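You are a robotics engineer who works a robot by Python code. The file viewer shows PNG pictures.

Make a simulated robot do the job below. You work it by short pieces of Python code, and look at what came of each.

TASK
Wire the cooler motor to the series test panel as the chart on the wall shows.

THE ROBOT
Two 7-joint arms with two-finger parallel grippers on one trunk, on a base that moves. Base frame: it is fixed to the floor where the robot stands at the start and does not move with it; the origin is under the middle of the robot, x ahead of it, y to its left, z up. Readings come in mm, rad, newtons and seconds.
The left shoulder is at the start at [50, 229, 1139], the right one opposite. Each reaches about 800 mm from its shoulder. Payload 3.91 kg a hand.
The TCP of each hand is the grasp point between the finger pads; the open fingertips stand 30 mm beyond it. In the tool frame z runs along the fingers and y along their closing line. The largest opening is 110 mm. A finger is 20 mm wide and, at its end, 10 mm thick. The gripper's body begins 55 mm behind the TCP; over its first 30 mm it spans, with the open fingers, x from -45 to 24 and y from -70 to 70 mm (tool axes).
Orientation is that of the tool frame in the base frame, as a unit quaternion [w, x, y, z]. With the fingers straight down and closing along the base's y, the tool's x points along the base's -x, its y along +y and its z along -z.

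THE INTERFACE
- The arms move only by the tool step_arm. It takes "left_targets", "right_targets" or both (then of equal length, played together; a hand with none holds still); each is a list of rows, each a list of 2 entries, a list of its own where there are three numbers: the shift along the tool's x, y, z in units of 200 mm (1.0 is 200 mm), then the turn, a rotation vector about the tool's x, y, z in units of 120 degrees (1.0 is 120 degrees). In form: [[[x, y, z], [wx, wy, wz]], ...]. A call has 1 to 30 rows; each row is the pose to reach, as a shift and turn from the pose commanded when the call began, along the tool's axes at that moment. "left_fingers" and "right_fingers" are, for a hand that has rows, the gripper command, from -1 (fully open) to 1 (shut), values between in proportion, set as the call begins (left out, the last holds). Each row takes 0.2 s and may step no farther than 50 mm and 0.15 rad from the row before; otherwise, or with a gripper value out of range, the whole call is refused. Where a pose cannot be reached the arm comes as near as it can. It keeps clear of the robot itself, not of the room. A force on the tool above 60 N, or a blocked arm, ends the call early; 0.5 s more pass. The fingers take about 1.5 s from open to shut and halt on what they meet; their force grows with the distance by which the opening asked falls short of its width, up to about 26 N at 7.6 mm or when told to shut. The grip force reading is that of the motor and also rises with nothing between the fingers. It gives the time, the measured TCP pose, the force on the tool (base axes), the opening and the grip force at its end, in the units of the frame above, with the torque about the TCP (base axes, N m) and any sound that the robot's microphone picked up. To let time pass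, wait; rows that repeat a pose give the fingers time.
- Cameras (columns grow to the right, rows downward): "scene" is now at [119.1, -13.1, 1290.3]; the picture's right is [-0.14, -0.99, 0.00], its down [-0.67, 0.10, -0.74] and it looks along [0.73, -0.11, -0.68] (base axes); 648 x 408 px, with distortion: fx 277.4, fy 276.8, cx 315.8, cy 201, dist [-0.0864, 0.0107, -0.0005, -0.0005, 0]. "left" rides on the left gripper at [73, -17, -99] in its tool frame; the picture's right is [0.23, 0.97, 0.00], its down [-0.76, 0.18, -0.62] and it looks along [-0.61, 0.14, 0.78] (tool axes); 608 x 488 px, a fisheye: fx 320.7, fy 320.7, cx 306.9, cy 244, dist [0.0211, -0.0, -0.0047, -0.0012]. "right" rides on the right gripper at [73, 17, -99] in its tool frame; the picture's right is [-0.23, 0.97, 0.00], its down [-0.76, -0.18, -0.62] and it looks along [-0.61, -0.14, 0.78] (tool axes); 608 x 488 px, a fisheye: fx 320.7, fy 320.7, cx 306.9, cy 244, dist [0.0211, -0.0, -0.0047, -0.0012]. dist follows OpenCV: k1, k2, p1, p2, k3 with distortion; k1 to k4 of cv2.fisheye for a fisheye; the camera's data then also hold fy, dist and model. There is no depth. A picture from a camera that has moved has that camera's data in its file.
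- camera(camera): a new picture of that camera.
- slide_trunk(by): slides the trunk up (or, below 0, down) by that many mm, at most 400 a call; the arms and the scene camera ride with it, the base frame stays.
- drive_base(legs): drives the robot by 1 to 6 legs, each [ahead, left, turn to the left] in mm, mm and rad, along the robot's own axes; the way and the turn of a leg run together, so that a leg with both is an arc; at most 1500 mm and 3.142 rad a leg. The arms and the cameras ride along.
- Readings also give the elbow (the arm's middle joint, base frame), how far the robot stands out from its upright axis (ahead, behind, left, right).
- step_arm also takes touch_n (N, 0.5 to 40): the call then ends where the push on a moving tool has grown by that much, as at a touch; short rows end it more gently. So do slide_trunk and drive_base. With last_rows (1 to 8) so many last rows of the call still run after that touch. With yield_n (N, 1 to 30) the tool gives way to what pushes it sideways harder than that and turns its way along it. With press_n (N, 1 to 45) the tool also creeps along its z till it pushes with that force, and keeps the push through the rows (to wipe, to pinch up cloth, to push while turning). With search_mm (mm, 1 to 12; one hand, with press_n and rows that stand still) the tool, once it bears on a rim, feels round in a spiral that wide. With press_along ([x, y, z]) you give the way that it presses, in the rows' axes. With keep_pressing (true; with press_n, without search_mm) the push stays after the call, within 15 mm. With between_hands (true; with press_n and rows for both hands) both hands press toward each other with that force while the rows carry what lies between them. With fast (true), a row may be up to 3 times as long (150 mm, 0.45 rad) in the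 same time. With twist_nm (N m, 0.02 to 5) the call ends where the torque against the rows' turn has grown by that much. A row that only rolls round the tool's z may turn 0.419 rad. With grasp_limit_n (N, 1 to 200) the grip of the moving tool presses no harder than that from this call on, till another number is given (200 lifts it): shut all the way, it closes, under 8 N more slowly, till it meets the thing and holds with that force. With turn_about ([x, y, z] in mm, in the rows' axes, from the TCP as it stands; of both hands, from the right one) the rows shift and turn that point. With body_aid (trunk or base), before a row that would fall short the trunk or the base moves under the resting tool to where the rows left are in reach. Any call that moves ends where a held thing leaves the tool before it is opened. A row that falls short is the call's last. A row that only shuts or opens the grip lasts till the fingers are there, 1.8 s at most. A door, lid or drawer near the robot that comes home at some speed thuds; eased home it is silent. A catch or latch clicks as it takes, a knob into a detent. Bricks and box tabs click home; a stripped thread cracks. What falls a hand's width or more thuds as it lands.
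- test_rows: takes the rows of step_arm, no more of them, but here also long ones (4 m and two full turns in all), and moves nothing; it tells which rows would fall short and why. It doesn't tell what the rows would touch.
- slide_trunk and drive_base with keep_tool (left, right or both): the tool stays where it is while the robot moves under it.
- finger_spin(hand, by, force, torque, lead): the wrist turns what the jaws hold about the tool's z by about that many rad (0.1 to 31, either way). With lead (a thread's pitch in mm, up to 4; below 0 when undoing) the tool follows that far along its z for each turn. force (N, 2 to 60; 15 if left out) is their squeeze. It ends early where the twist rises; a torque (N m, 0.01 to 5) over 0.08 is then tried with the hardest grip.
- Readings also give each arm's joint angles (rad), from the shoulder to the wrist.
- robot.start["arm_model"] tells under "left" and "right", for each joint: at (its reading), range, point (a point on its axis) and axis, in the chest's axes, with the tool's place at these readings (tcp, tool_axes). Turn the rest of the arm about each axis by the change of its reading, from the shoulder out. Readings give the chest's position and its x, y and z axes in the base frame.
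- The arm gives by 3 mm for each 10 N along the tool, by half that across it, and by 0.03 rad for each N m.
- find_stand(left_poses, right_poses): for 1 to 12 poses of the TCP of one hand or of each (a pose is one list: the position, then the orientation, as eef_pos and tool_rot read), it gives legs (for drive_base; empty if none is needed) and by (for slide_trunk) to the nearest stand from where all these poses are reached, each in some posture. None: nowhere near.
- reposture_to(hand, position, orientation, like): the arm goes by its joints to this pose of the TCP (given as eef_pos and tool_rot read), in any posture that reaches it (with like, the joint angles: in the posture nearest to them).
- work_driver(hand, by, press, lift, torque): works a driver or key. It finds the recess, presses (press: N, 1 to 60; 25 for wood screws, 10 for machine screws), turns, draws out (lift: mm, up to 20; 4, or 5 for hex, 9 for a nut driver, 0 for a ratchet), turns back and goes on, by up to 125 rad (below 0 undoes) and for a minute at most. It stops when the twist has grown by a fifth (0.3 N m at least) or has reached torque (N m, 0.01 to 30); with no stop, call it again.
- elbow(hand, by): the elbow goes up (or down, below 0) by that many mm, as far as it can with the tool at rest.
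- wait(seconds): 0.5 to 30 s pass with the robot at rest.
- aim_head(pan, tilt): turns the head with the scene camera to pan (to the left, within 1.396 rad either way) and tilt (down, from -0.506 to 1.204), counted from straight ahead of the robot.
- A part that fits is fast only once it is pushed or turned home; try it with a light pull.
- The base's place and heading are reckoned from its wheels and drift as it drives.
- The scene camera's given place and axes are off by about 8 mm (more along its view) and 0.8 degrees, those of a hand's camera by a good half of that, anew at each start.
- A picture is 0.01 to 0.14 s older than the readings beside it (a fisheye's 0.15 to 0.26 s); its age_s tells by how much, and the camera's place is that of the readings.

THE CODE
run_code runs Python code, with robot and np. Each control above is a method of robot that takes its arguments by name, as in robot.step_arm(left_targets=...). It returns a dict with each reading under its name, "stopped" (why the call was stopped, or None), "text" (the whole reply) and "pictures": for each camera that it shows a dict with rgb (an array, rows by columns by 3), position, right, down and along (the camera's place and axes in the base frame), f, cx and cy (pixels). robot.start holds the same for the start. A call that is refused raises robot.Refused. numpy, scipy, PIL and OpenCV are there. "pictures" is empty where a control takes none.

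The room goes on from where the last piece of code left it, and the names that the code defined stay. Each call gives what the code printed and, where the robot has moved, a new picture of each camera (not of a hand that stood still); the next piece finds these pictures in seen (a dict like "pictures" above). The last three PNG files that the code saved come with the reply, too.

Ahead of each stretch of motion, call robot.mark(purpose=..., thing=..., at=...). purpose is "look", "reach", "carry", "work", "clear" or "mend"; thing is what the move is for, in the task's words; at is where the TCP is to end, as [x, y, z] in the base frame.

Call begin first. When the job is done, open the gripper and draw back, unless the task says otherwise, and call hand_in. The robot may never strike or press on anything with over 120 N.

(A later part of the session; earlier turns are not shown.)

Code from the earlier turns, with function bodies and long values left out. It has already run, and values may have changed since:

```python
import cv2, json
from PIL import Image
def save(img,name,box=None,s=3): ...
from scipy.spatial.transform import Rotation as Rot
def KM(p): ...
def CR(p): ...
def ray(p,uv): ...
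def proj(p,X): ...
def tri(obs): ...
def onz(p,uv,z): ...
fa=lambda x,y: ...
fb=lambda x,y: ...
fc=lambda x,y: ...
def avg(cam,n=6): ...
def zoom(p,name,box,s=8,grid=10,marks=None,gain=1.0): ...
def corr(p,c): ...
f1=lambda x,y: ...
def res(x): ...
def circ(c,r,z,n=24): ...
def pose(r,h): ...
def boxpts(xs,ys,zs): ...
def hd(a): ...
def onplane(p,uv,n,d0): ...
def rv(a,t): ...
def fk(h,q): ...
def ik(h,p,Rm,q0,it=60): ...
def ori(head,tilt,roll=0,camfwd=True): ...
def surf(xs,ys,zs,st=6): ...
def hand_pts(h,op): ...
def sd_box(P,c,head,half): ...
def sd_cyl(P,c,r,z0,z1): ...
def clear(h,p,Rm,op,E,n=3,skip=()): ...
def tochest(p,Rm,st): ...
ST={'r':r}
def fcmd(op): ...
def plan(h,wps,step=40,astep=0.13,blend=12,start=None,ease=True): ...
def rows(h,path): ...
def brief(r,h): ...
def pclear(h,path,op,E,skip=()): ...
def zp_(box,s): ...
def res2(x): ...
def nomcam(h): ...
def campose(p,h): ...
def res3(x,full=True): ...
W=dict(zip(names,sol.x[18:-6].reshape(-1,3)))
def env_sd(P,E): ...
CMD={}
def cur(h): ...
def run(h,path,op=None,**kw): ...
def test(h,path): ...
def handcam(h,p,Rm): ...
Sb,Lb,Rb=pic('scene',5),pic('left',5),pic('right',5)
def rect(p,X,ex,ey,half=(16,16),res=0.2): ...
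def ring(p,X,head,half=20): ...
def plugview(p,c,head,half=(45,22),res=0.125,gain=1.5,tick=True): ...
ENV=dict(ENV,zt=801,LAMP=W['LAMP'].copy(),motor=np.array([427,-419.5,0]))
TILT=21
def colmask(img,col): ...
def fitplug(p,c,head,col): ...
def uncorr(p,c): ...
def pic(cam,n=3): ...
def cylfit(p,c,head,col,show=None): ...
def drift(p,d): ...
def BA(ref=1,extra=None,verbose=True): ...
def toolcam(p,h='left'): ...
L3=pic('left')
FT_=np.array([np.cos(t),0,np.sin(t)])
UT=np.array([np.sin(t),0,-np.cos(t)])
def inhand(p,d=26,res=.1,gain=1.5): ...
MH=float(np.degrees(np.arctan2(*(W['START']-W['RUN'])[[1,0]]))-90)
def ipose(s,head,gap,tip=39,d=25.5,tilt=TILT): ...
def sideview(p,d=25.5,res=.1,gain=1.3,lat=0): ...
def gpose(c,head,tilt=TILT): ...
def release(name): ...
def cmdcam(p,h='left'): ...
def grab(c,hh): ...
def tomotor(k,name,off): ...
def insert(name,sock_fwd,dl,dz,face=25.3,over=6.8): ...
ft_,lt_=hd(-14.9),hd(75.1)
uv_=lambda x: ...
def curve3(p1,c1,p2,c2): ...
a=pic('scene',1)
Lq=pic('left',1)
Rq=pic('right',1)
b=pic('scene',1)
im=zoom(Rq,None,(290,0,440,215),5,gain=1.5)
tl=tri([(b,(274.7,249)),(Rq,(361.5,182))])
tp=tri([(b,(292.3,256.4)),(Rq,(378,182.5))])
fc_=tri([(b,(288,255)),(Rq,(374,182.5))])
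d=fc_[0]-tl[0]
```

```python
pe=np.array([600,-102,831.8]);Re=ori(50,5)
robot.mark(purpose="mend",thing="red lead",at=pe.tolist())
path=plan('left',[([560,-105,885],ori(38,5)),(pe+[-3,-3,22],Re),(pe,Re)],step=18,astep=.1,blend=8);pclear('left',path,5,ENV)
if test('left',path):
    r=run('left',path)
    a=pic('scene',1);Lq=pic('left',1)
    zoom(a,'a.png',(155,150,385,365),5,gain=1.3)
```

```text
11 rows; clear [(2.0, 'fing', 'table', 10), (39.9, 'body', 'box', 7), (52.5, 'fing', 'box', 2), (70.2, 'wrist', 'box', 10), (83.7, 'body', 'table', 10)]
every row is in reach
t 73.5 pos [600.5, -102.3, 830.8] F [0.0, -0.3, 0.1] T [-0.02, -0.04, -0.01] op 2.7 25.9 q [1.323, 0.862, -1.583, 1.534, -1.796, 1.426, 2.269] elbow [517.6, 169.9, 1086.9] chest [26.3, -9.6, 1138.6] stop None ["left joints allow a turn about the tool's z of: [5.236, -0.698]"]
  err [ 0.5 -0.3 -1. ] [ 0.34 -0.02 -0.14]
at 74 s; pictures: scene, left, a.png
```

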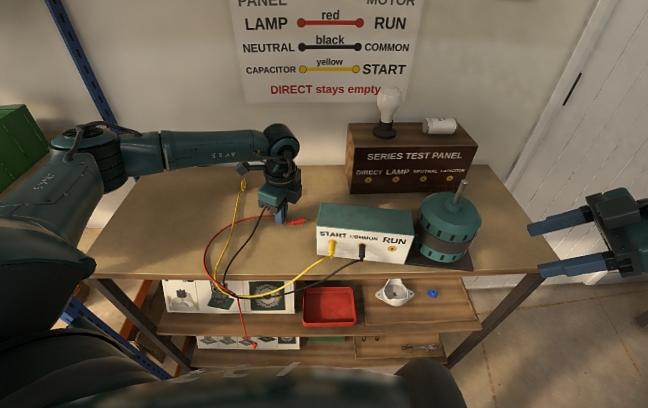

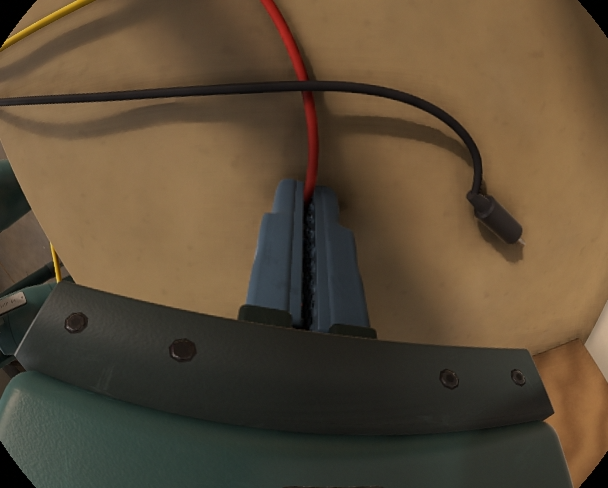

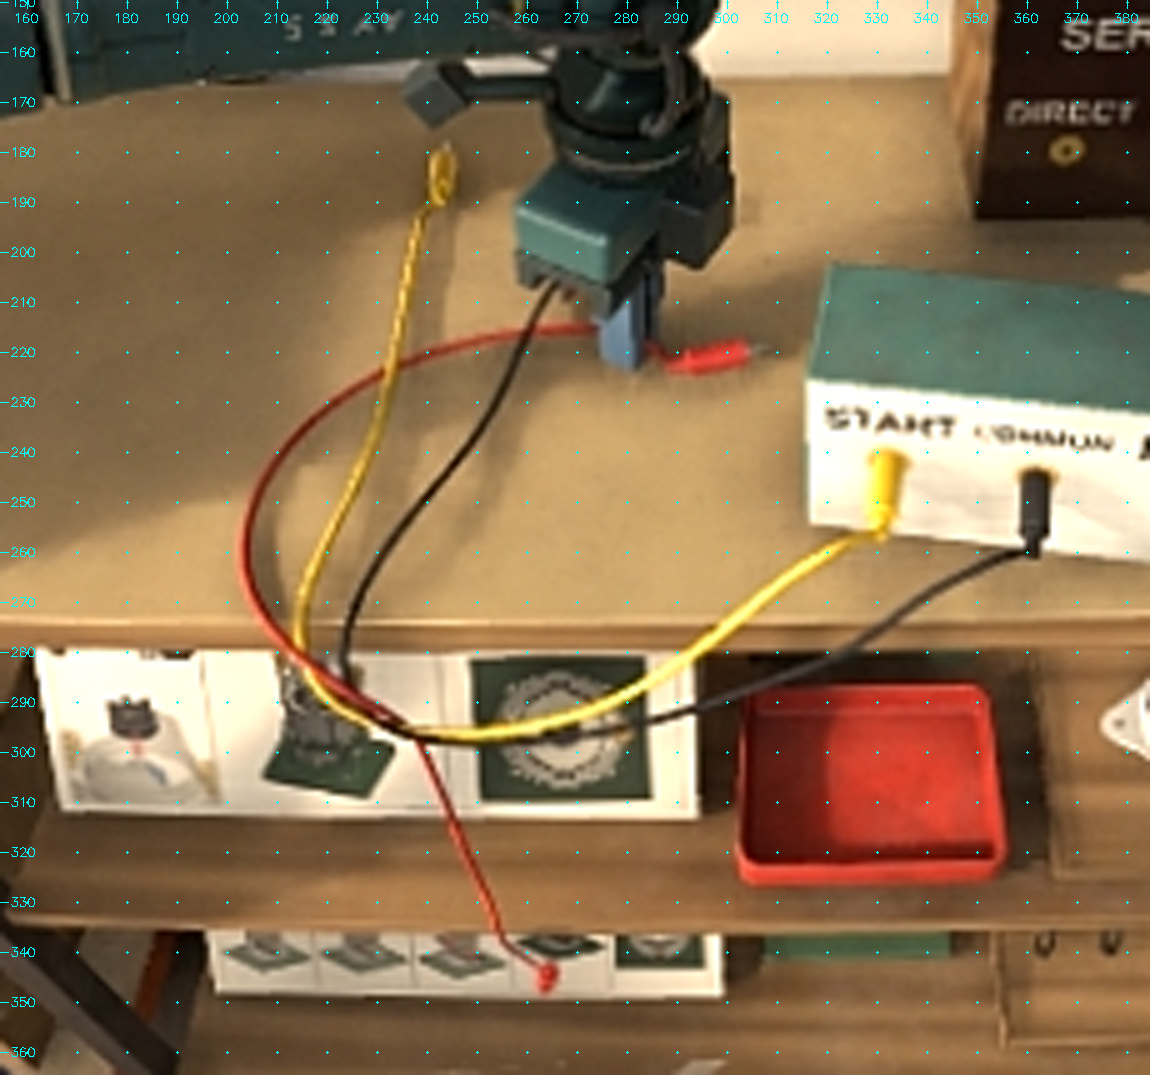

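```python
r=run('left',[cur('left')],12.2)
a=pic('scene',1);La_=pic('left',1)
import time;time.sleep(1.0)
b=pic('scene',1);Lb_=pic('left',1)
Image.fromarray(np.vstack([zoom(q,None,(185,190,335,305),6,gain=1.3) for q in (a,b)])).save('a.png')
Image.fromarray(np.hstack([zoom(q,None,(200,0,400,250),3,gain=1.3,grid=20) for q in (Lq,La_,Lb_)])).save('b.png')
```

```text
t 76.9 pos [600.6, -102.3, 830.9] F [-0.6, 0.4, 0.3] T [-0.02, 0.0, 0.02] op 12.7 0.1 q [1.323, 0.862, -1.583, 1.534, -1.796, 1.426, 2.269] elbow [514.7, 167.6, 1085.9] chest [26.4, -9.5, 1138.6] stop None ["left joints allow a turn about the tool's z of: [5.236, -0.698]"]
  err [ 0.6 -0.3 -0.9] [ 0.34 -0.02 -0.14]
at 78 s; pictures: scene, left, a.png, b.png
```

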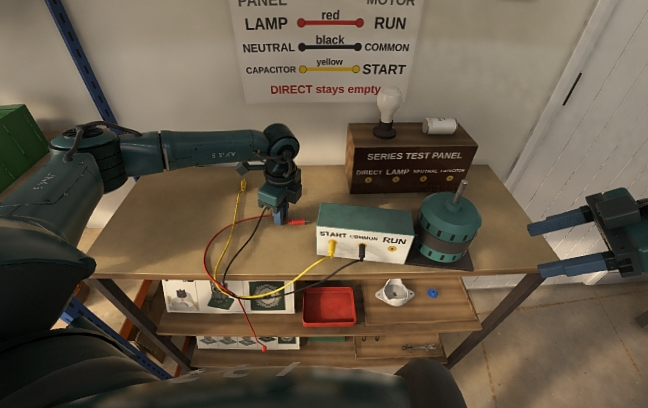

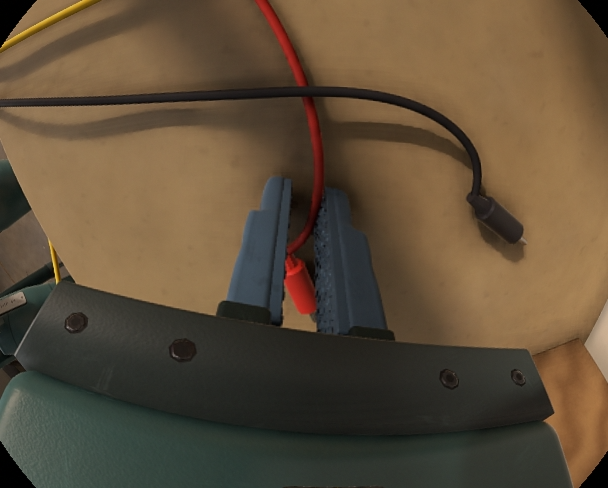

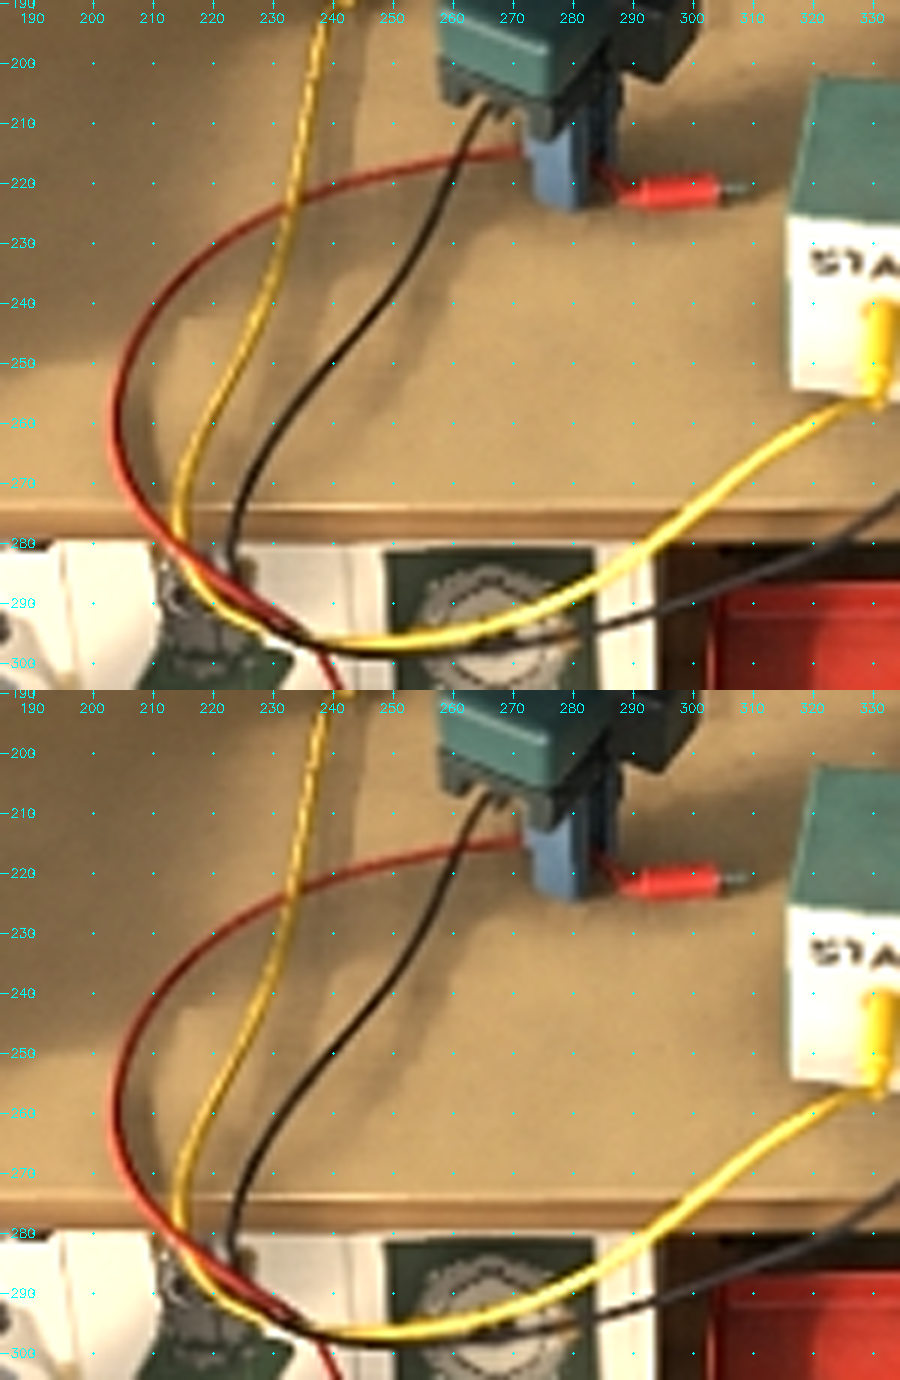

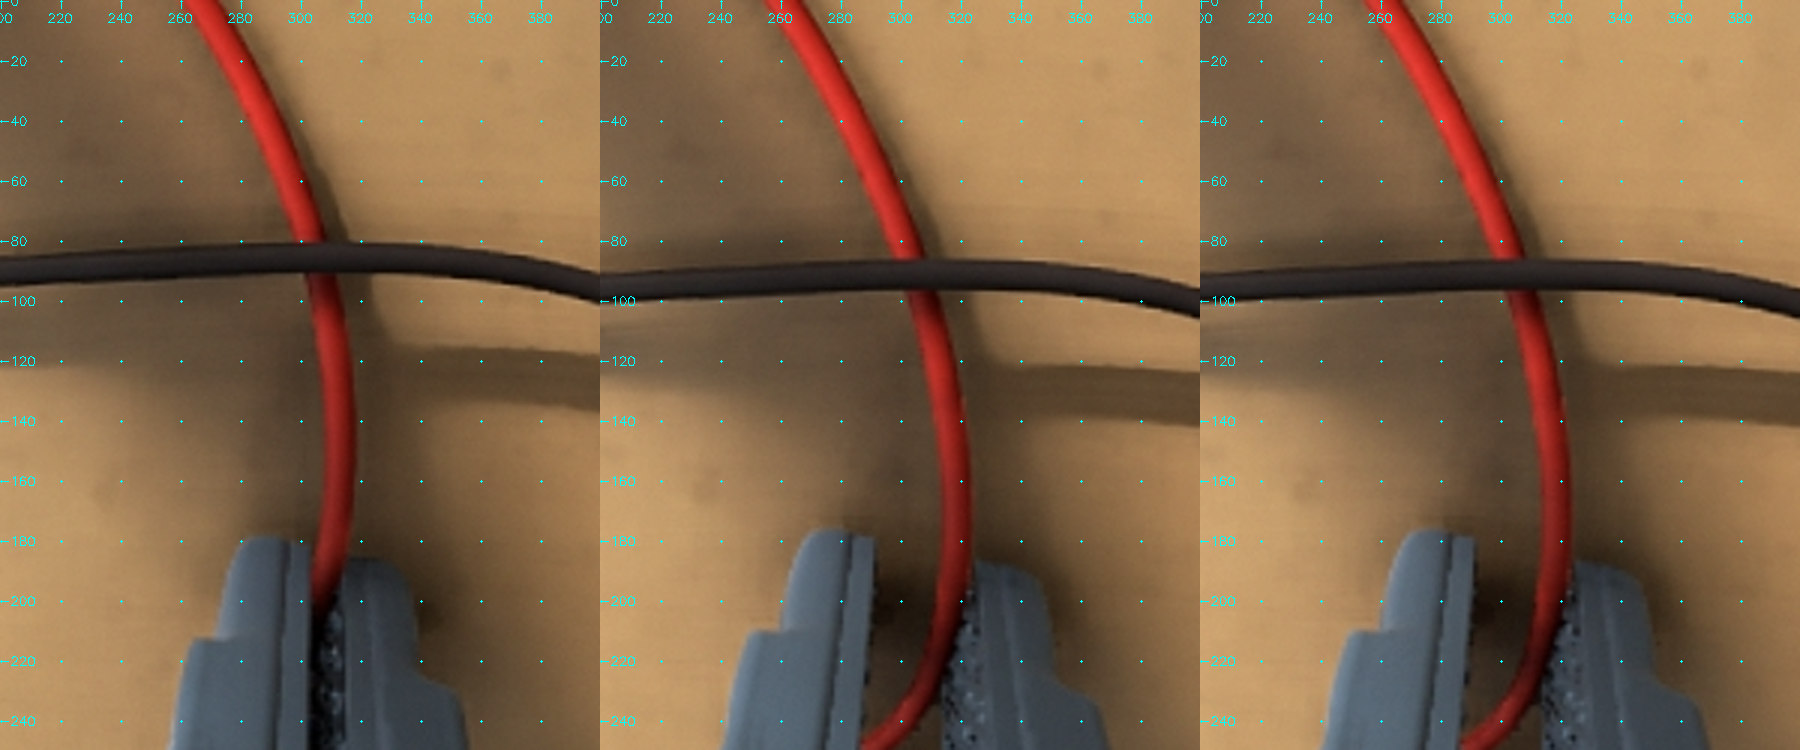

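```python
c,hh=cylfit(b,onz(b,(298.5,221.3),805.5),-102,'red');print(c,hh)
pg,Rg=gpose(c,hh);pre=pg-35*Rg[:,2];p,Rm=cur('left')
path=plan('left',[(p+[0,0,28],Rm),((p+pre)/2+[0,0,22],ori((50+hh)/2,10)),(pre,Rg)],step=25,astep=.142,blend=5)
if test('left',path):
    robot.mark(purpose="reach",thing="red lead's plug",at=pg.tolist())
    r=run('left',path,30)
    L1=pic('left',1);ims=[];c2,h2=cylfit(cmdcam(L1),c,hh,'red',ims);print(c2,h2)
    Image.fromarray(plugview(cmdcam(L1),c2,h2,res=.1)).save('b.png')
    if np.linalg.norm(c2-c)<9 and abs(h2-hh)<15:
        Lg=grab(c2,h2);Image.fromarray(np.vstack([inhand(L3),inhand(Lg)])).save('a.png')
```

```text
[ 580.5  -136.31  805.5 ] -100.38618416977451
every row is in reach
t 85.7 pos [584.3, -113.1, 865.3] F [0.5, -0.4, -0.4] T [0.02, -0.01, -0.01] op 29.6 0.1 q [1.361, 1.08, -1.597, 1.686, -1.515, 1.045, -0.501] elbow [504.7, 233.7, 1104.2] chest [26.4, -9.5, 1138.6] stop None ["left joints allow a turn about the tool's z of: [2.443, -3.491]"]
  err [-0.54 -0.44  1.02] [-0.11  0.06 -0.03]
[ 579.29 -138.01  805.5 ] -99.36329351251472
t 87.0 pos [581.9, -126.7, 831.4] F [-0.1, -0.2, 1.2] T [0.03, -0.01, -0.01] op 29.6 0.0 q [1.304, 1.019, -1.616, 1.637, -1.562, 0.976, -0.469] elbow [507.8, 216.8, 1087.7] chest [26.4, -9.5, 1138.6] stop None ["left joints allow a turn about the tool's z of: [2.443, -3.491]"]
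  err [ 0.73 -0.04 -0.2 ] [ 0.09  0.19 -0.24]
t 87.8 pos [581.9, -126.8, 831.3] F [-0.6, 0.0, 0.5] T [-0.02, -0.03, 0.01] op 11.4 26.6 q [1.304, 1.019, -1.616, 1.637, -1.562, 0.976, -0.468] elbow [506.9, 215.6, 1088.8] chest [26.4, -9.5, 1138.6] stop None ["left joints allow a turn about the tool's z of: [2.443, -3.491]"]
  err [ 0.73 -0.14 -0.3 ] [-0.01  0.14 -0.15]
at 88 s; pictures: scene, left, b.png, a.png
```

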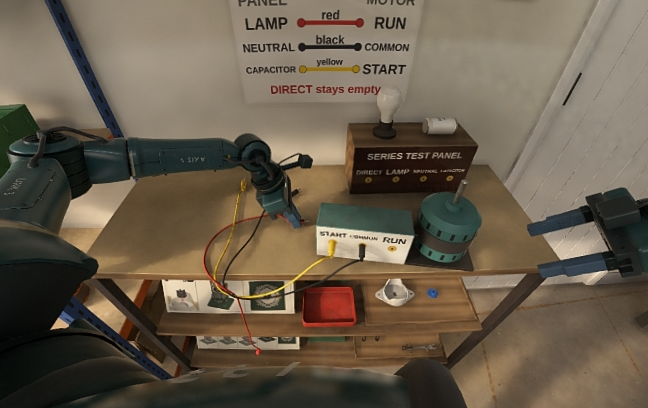

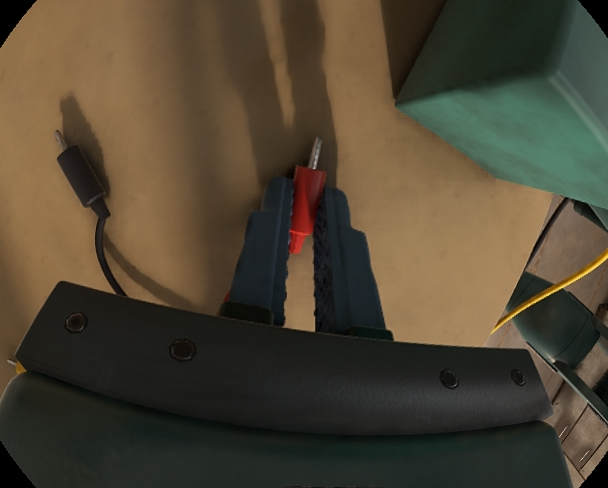

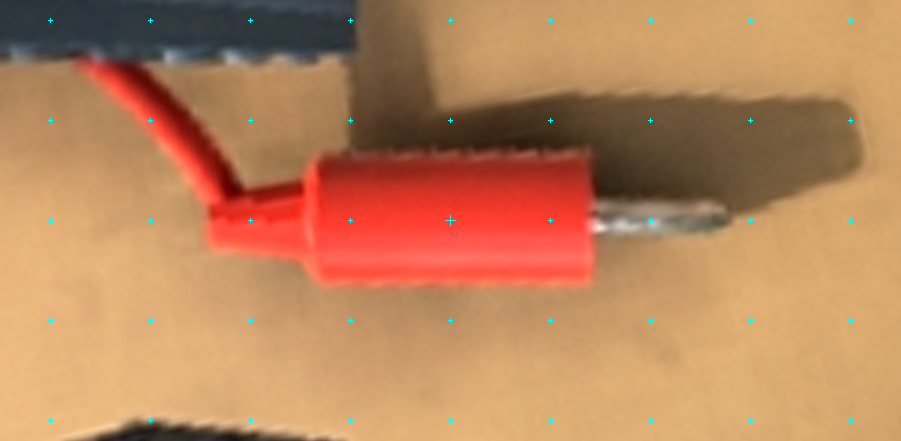

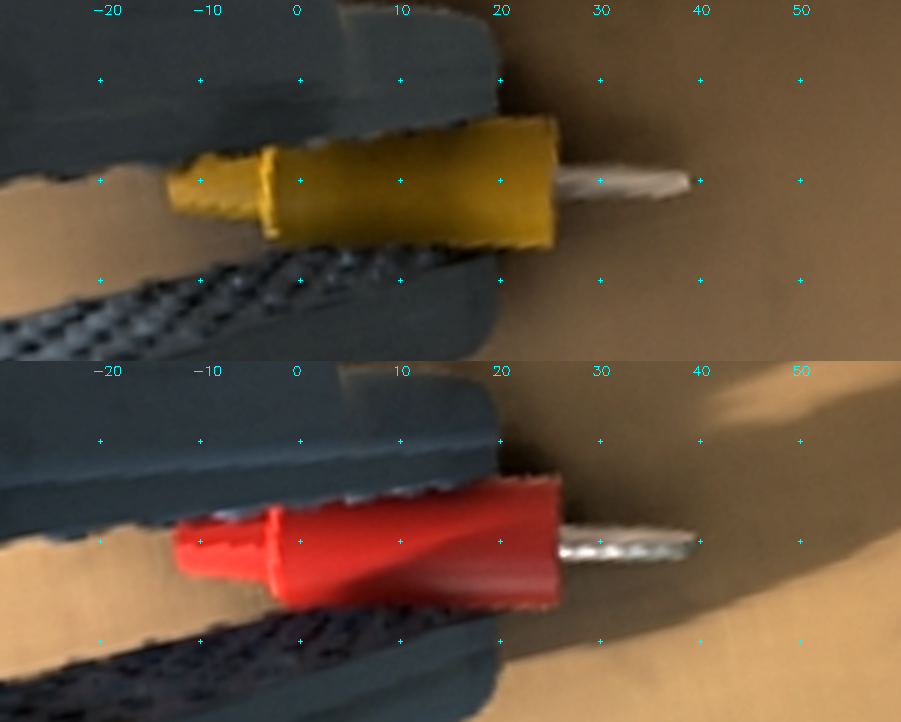

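```python
PH=float(np.degrees(np.arctan2(*(W['DIRECT']-W['CAP'])[[1,0]]))-90);print(PH);ENV['ph']=PH;fp,lp=hd(PH),hd(PH+90)
_hp=hand_pts
def hand_pts(h,op):
    d=_hp(h,op);d['body']=np.r_[surf((-27,25),(-56,56),(-106,-55)),surf((-45,-25),(-20,20),(-100,-55))];return d
p,Rm=cur('left');Rq_=ori(PH,TILT)
ps=605*ft_+0*lt_+[0,0,893];dB=30*ft_-185*lt_
path=plan('left',[(p+[0,0,35],Rm),(ps,Rq_)],step=25,blend=6);pclear('left',path[1:],13,ENV)
pclear('left',[(ps+dB*s,Rq_) for s in np.linspace(0,1,15)],13,ENV)
pr,Rr_=pose(ST['r'],'right');pclear('right',[(pr+dB*s,Rr_) for s in np.linspace(0,1,5)],70,ENV)
th=ST['r']['robot x, y, heading'][2];leg=rv(np.array([0,0,1.]),-th)@dB;print(leg)
if test('left',path):
    robot.mark(purpose="carry",thing="red lead's plug to LAMP",at=ipose(W['LAMP'],PH,-13.5)[0].tolist())
    r=run('left',path)
    r=robot.drive_base(legs=[[float(leg[0]),float(leg[1]),0]],touch_n=8);ST['r']=r;CMD.clear();brief(r,'left');print(r['robot x, y, heading'],uv_(cur('left')[0]))
```

```text
-13.275050766231104
14 rows; clear [(22.4, 'fing', 'box', 11), (29.6, 'fing', 'table', 0), (35.4, 'body', 'box', 8), (91.6, 'cam', 'box', 0), (96.4, 'body', 'table', 0)]
15 rows; clear [(23.2, 'fing', 'box', 1), (37.2, 'body', 'box', 1), (39.3, 'body', 'motor', 14), (43.9, 'fing', 'panel', 14), (45.5, 'cam', 'bulb', 14)]
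5 rows; clear [(93.7, 'fing', 'motor', 0), (116.2, 'fing', 'shaft', 0), (167.9, 'fing', 'table', 0), (169.0, 'body', 'shaft', 0), (169.3, 'body', 'motor', 0)]
[ 105.47 -154.92    0.  ]
every row is in reach
t 91.2 pos [585.3, -155.7, 894.1] F [0.7, 0.3, 0.1] T [-0.02, -0.01, -0.01] op 11.4 26.0 q [1.422, 0.84, -1.59, 1.777, -2.059, 1.414, 1.459] elbow [519.8, 159.0, 1105.6] chest [26.4, -9.5, 1138.9] stop None ["left joints allow a turn about the tool's z of: [4.538, -1.571]"]
  err [ 0.64 -0.13  1.1 ] [ 0.03  0.12 -0.04]
t 95.4 pos [565.4, -340.3, 892.9] F [-0.1, 1.6, -0.1] T [-0.01, -0.02, -0.01] op 11.4 26.2 q [1.422, 0.838, -1.592, 1.775, -2.059, 1.414, 1.456] elbow [503.9, -29.9, 1106.7] chest [7.2, -194.3, 1138.1] stop None []
[5.6, -196.4, -0.698] [ 633.89 -183.47  892.9 ]
at 95 s; pictures: scene, right, left
```

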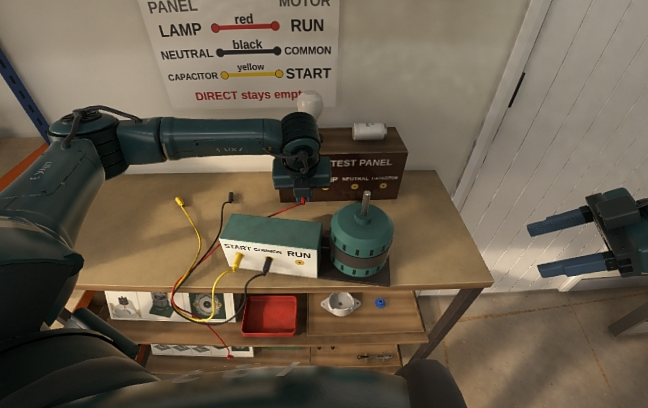

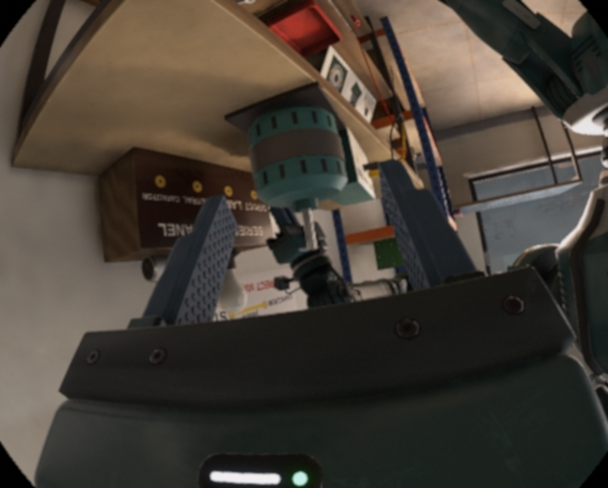

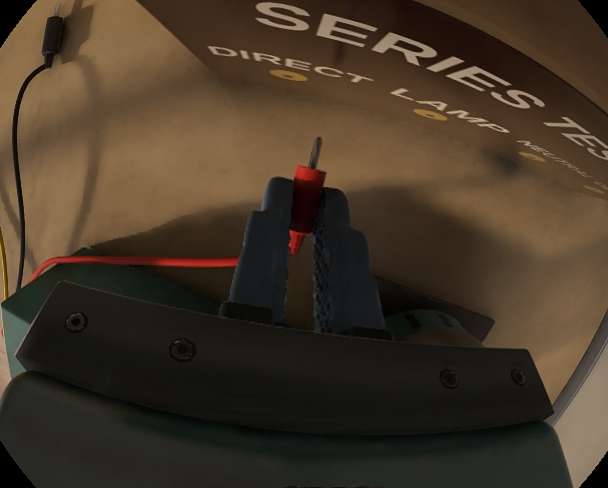

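```python
Lc,Rc,Sc=pic('left',2),pic('right',3),pic('scene',2)
p1,R1=pose(ST['r'],'left');p2,R2_=campose(Lc['raw'],'left');print(p1,p2,ps+dB,np.degrees(Rot.from_matrix(R1@Rq_.T).as_rotvec()))
CMD['left']=(ps+dB,Rq_)
WA={k:v.copy() for k,v in W.items()}
for k in ('DIRECT','LAMP','NEUTRAL'):
    u=ring(Lc,WA[k],PH,18)[0];x=onz(cmdcam(Lc),u,850.1);print(k,x,(x-WA[k])@fp,(x-WA[k])@lp)
for k in ('LAMP','NEUTRAL','CAP'):
    u=ring(Rc,WA[k],PH,18)[0];x=onz(Rc,u,850.1);print('R',k,(x-WA[k])@fp,(x-WA[k])@lp)
for k,h_ in (('NEUTRAL',PH),('CAP',PH),('RUN',MH)):
    u=ring(Sc,WA[k],h_,18)[0];x=onz(Sc,u,850.1);print('S',k,(x-WA[k])@fp,(x-WA[k])@lp)
bc=tri([(Sb,(388.5,98.5)),(Sc,(309.5,103.5)),(Rc,(231.5,295))]);print('bulb',bc,(bc[0]-W['LAMP'])@fp,(bc[0]-W['LAMP'])@lp)
sh=tri([(Sb,(464.5,181.5)),(Lb,(186,230.5)),(Sc,(367,193))]);print('shaft',sh)
for k in ('LAMP','NEUTRAL','CAP'):
    for gap in (8,-17):
        print(k,gap,clear('left',*ipose(W[k],PH,gap),13,ENV,4))
zoom(Sc,'a.png',(150,170,400,375),5,gain=1.3)
zoom(Rc,'b.png',(140,150,340,330),6,gain=1.5)
```

```text
[ 565.4 -340.3  892.9] [ 568.19 -340.58  892.44] [ 566.08 -342.06  893.  ] [ 0.15 -0.01 -0.12]
DIRECT [ 633.7  -339.74  850.1 ] 1.2913637940635438 -2.104584227795705
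LAMP [ 617.85 -408.17  850.1 ] 1.605474818414557 -0.16321184375301018
NEUTRAL [ 600.76 -482.    850.1 ] 1.795077585396704 -2.238550962366879
R LAMP 7.912806916477975 8.326452240839567
R NEUTRAL 8.755216320890284 8.081945492036192
R CAP 7.7738185622962215 4.862062457479973
S NEUTRAL 0.9837853758363952 0.0485849059096347
S CAP 1.2521134551952426 -0.5801315326172826
S RUN -0.17811554533706364 -0.43021098944957387
bulb (array([ 686.56, -388.37, 1040.34]), [[0.3, 0.3], [-0.5, -0.0], [-0.2, 0.3]]) 63.93841588039347 34.88772473302087
shaft (array([ 430.89, -423.91,  981.38]), [[-0.9, 0.2], [-1.2, -0.0], [0.0, -0.3]])
LAMP 8 [(20.2, 'body', 'motor'), (26.9, 'fing', 'panel'), (27.7, 'cam', 'bulb'), (41.5, 'cam', 'panel')]
LAMP -17 [(1.9, 'fing', 'panel'), (4.7, 'cam', 'bulb'), (18.4, 'body', 'panel'), (41.4, 'cam', 'panel')]
NEUTRAL 8 [(12.6, 'body', 'motor'), (26.8, 'fing', 'panel'), (41.5, 'cam', 'panel'), (42.8, 'cam', 'cap')]
NEUTRAL -17 [(1.8, 'fing', 'panel'), (18.2, 'body', 'panel'), (19.4, 'cam', 'cap'), (36.0, 'body', 'motor')]
CAP 8 [(26.9, 'fing', 'panel'), (36.8, 'body', 'motor'), (41.5, 'cam', 'panel'), (42.3, 'cam', 'cap')]
CAP -17 [(1.9, 'fing', 'panel'), (18.3, 'body', 'panel'), (18.4, 'cam', 'cap'), (41.4, 'cam', 'panel')]
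at 96 s; pictures: a.png, b.png
```

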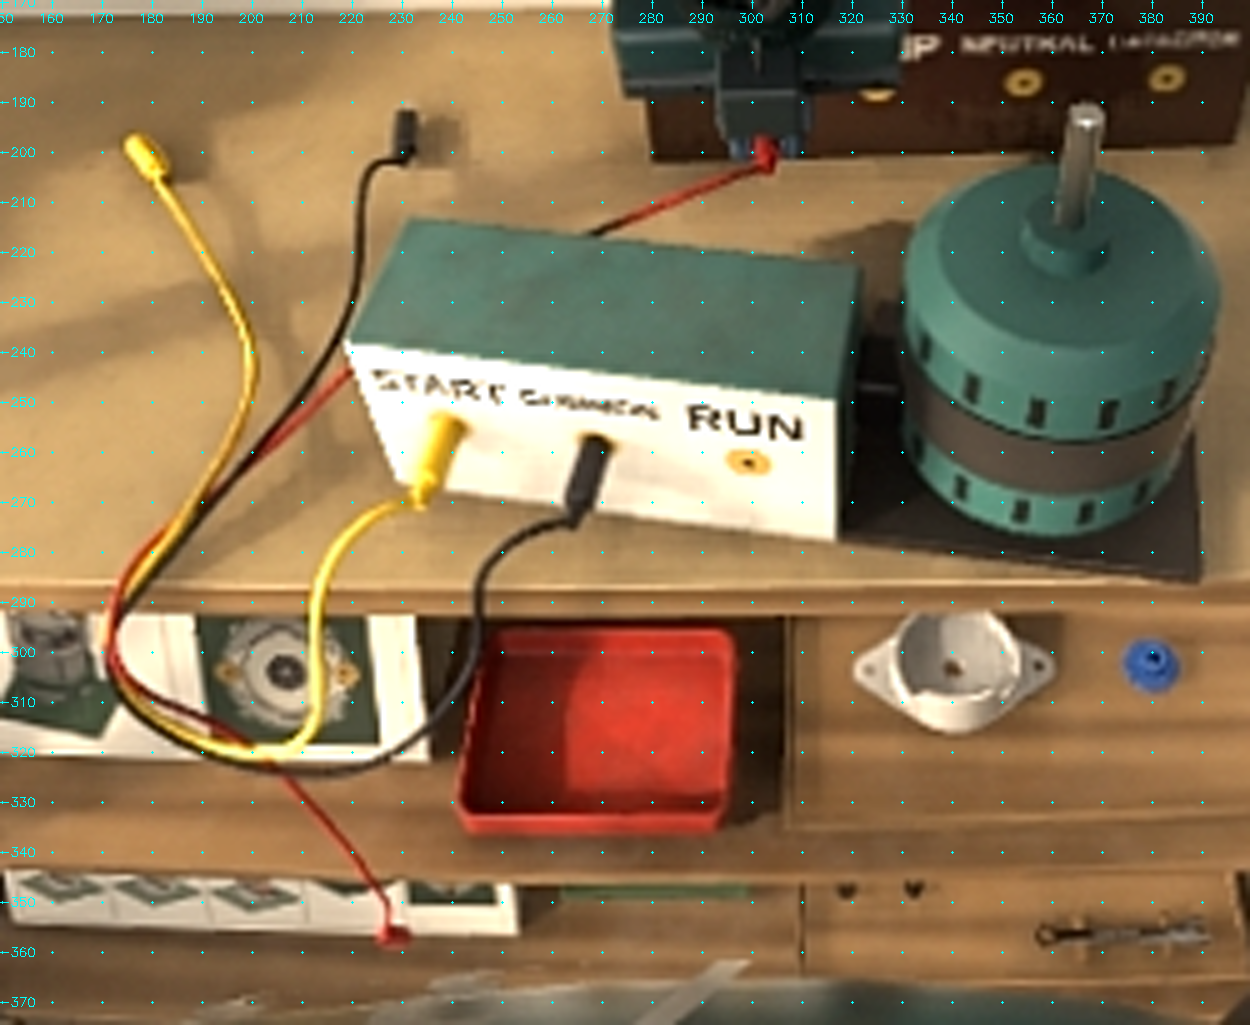

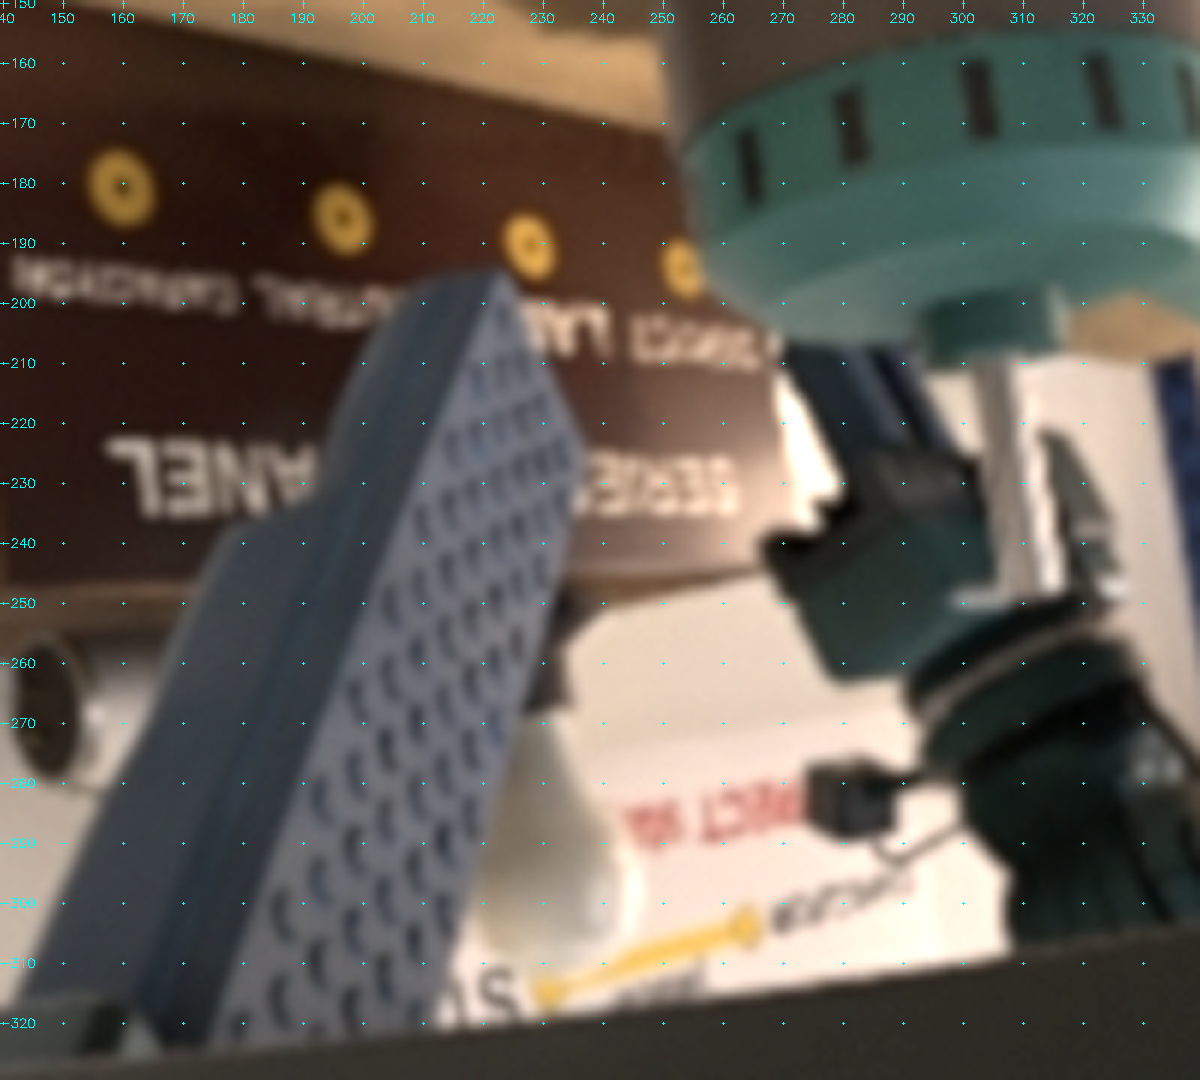

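```python
def ipose(s,head,gap,tip=39,d=25.5,roll=0):
    Rm=ori(head,TILT,roll);return s-Rm@((tip+gap)*FT_-d*UT),Rm
off=1.3*fp-1.5*lp
for k in ('DIRECT','LAMP','NEUTRAL','CAP'):W[k]=WA[k]+off
ENV.update(LAMP=W['LAMP'].copy(),motor=np.array([429.5,-423,0]))
for roll in (0,7):print([clear('left',*ipose(W['LAMP'],PH,g,roll=roll),13,ENV,3,skip=[('fing','panel')]) for g in (11,-15)])
pi_,Ri=ipose(W['LAMP'],PH,11,roll=7)
path=plan('left',[(pi_,Ri)],step=20);pclear('left',path,13,ENV)
if test('left',path):
    r=run('left',path)
    L4,R4=pic('left',2),pic('right',4)
    Image.fromarray(np.vstack([inhand(Lg),inhand(L4,gain=2),sideview(R4,gain=1.8)])).save('a.png')
```

```text
[[(16.5, 'body', 'motor'), (30.6, 'cam', 'bulb'), (41.9, 'cam', 'panel')], [(6.4, 'cam', 'bulb'), (20.4, 'body', 'panel'), (38.8, 'body', 'motor')]]
[[(12.5, 'body', 'motor'), (34.5, 'cam', 'bulb'), (42.0, 'fing', 'motor')], [(10.2, 'cam', 'bulb'), (20.4, 'body', 'panel'), (34.9, 'body', 'motor')]]
5 rows; clear [(12.5, 'body', 'motor', 4), (29.9, 'fing', 'panel', 4), (33.4, 'cam', 'bulb', 2), (42.0, 'fing', 'motor', 4), (42.2, 'body', 'box', 0)]
every row is in reach
t 97.5 pos [567.0, -399.4, 874.9] F [-0.2, 1.6, -0.2] T [0.04, -0.02, -0.04] op 11.4 25.8 q [1.419, 0.572, -1.625, 1.501, -2.07, 1.492, 1.422] elbow [496.8, -108.2, 1098.2] chest [7.5, -194.3, 1138.1] stop None ["left joints allow a turn about the tool's z of: [4.538, -2.094]"]
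  err [-0.86  1.54 -0.51] [ 0.22  0.05 -0.26]
at 98 s; pictures: scene, left, a.png
```

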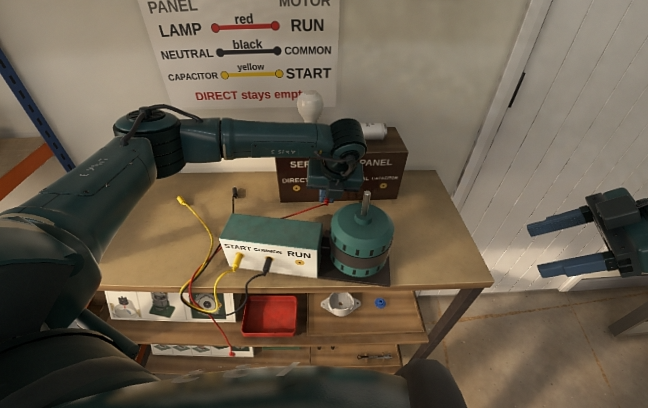

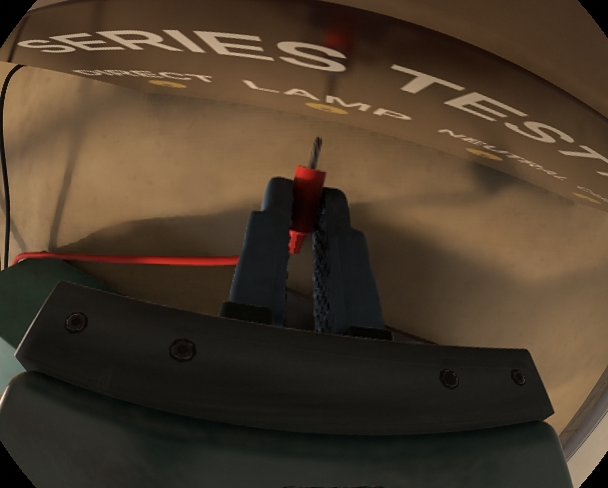

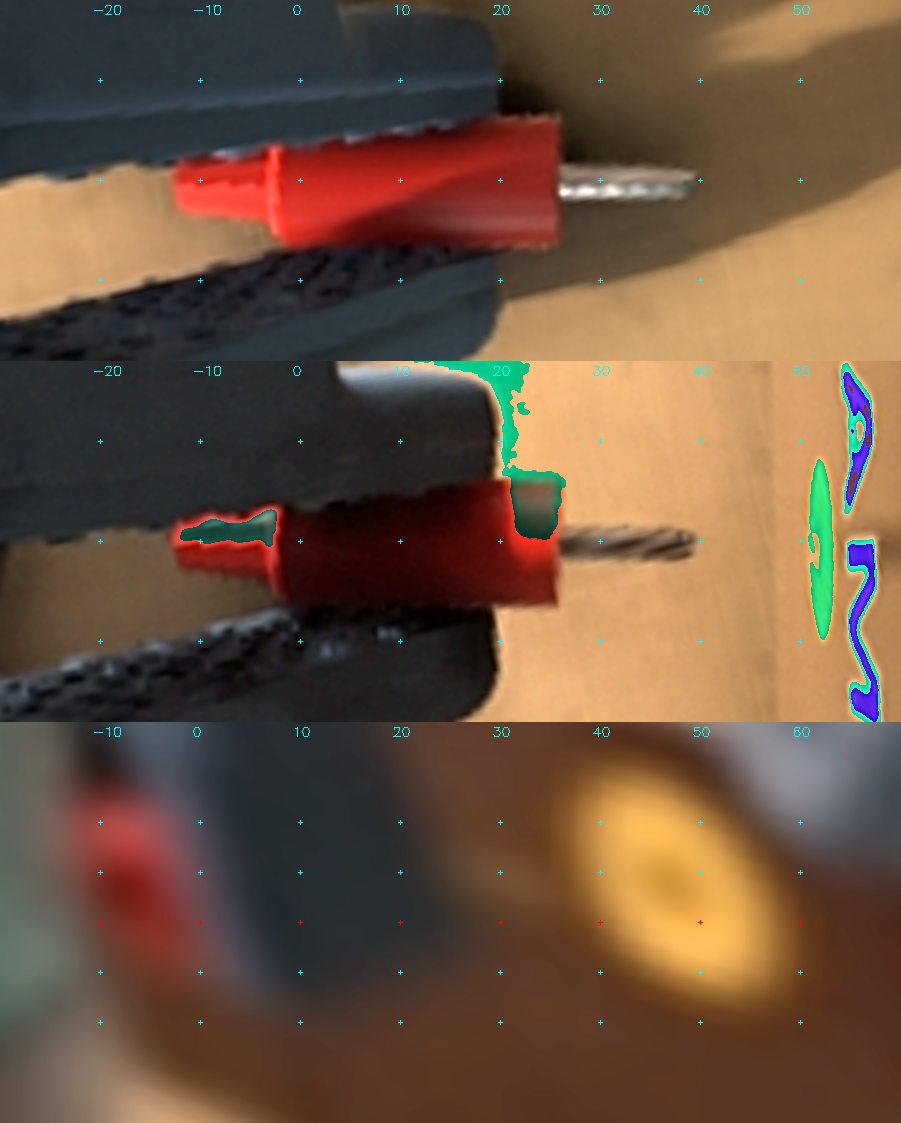

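```python
print(insert("red lead's plug into LAMP",52.1,-.3,.1,face=26,over=7.8))
L7=pic('left',2);R7=pic('right',3);S7=pic('scene',1)
Image.fromarray(np.vstack([inhand(L7),sideview(R7,gain=1.8)])).save('a.png')
zoom(S7,'b.png',(150,170,400,375),5,gain=1.3)
```

```text
t 100.7 pos [594.0, -405.8, 876.6] F [-14.0, 6.3, 1.7] T [0.13, 0.23, 0.09] op 11.4 26.1 q [1.421, 0.541, -1.613, 1.365, -2.044, 1.459, 1.319] elbow [494.0, -118.4, 1097.6] chest [7.8, -195.1, 1138.2] stop None ["left joints allow a turn about the tool's z of: [4.363, -1.745]", 'heard: snap']
  err [-5.42  2.91  1.12] [ 0.33  0.98 -0.19]
axial -15.072548841495536 lat 3.1023299366405244 went 26.55296419815322 home 24.700000000000003
t 101.6 pos [592.5, -405.9, 874.7] F [2.9, -1.5, -1.2] T [-0.01, -0.03, -0.07] op 11.4 25.6 q [1.421, 0.552, -1.616, 1.395, -2.066, 1.457, 1.344] elbow [494.1, -116.3, 1097.0] chest [9.3, -195.0, 1138.0] stop None ["left joints allow a turn about the tool's z of: [4.363, -1.745]"]
  err [ 1.69  0.77 -0.78] [-0.02 -0.04 -0.3 ]
pull 3.1669478913664784 lat -0.9343280149858078 went 25.116008360764063
True
at 102 s; pictures: scene, left, a.png, b.png
```

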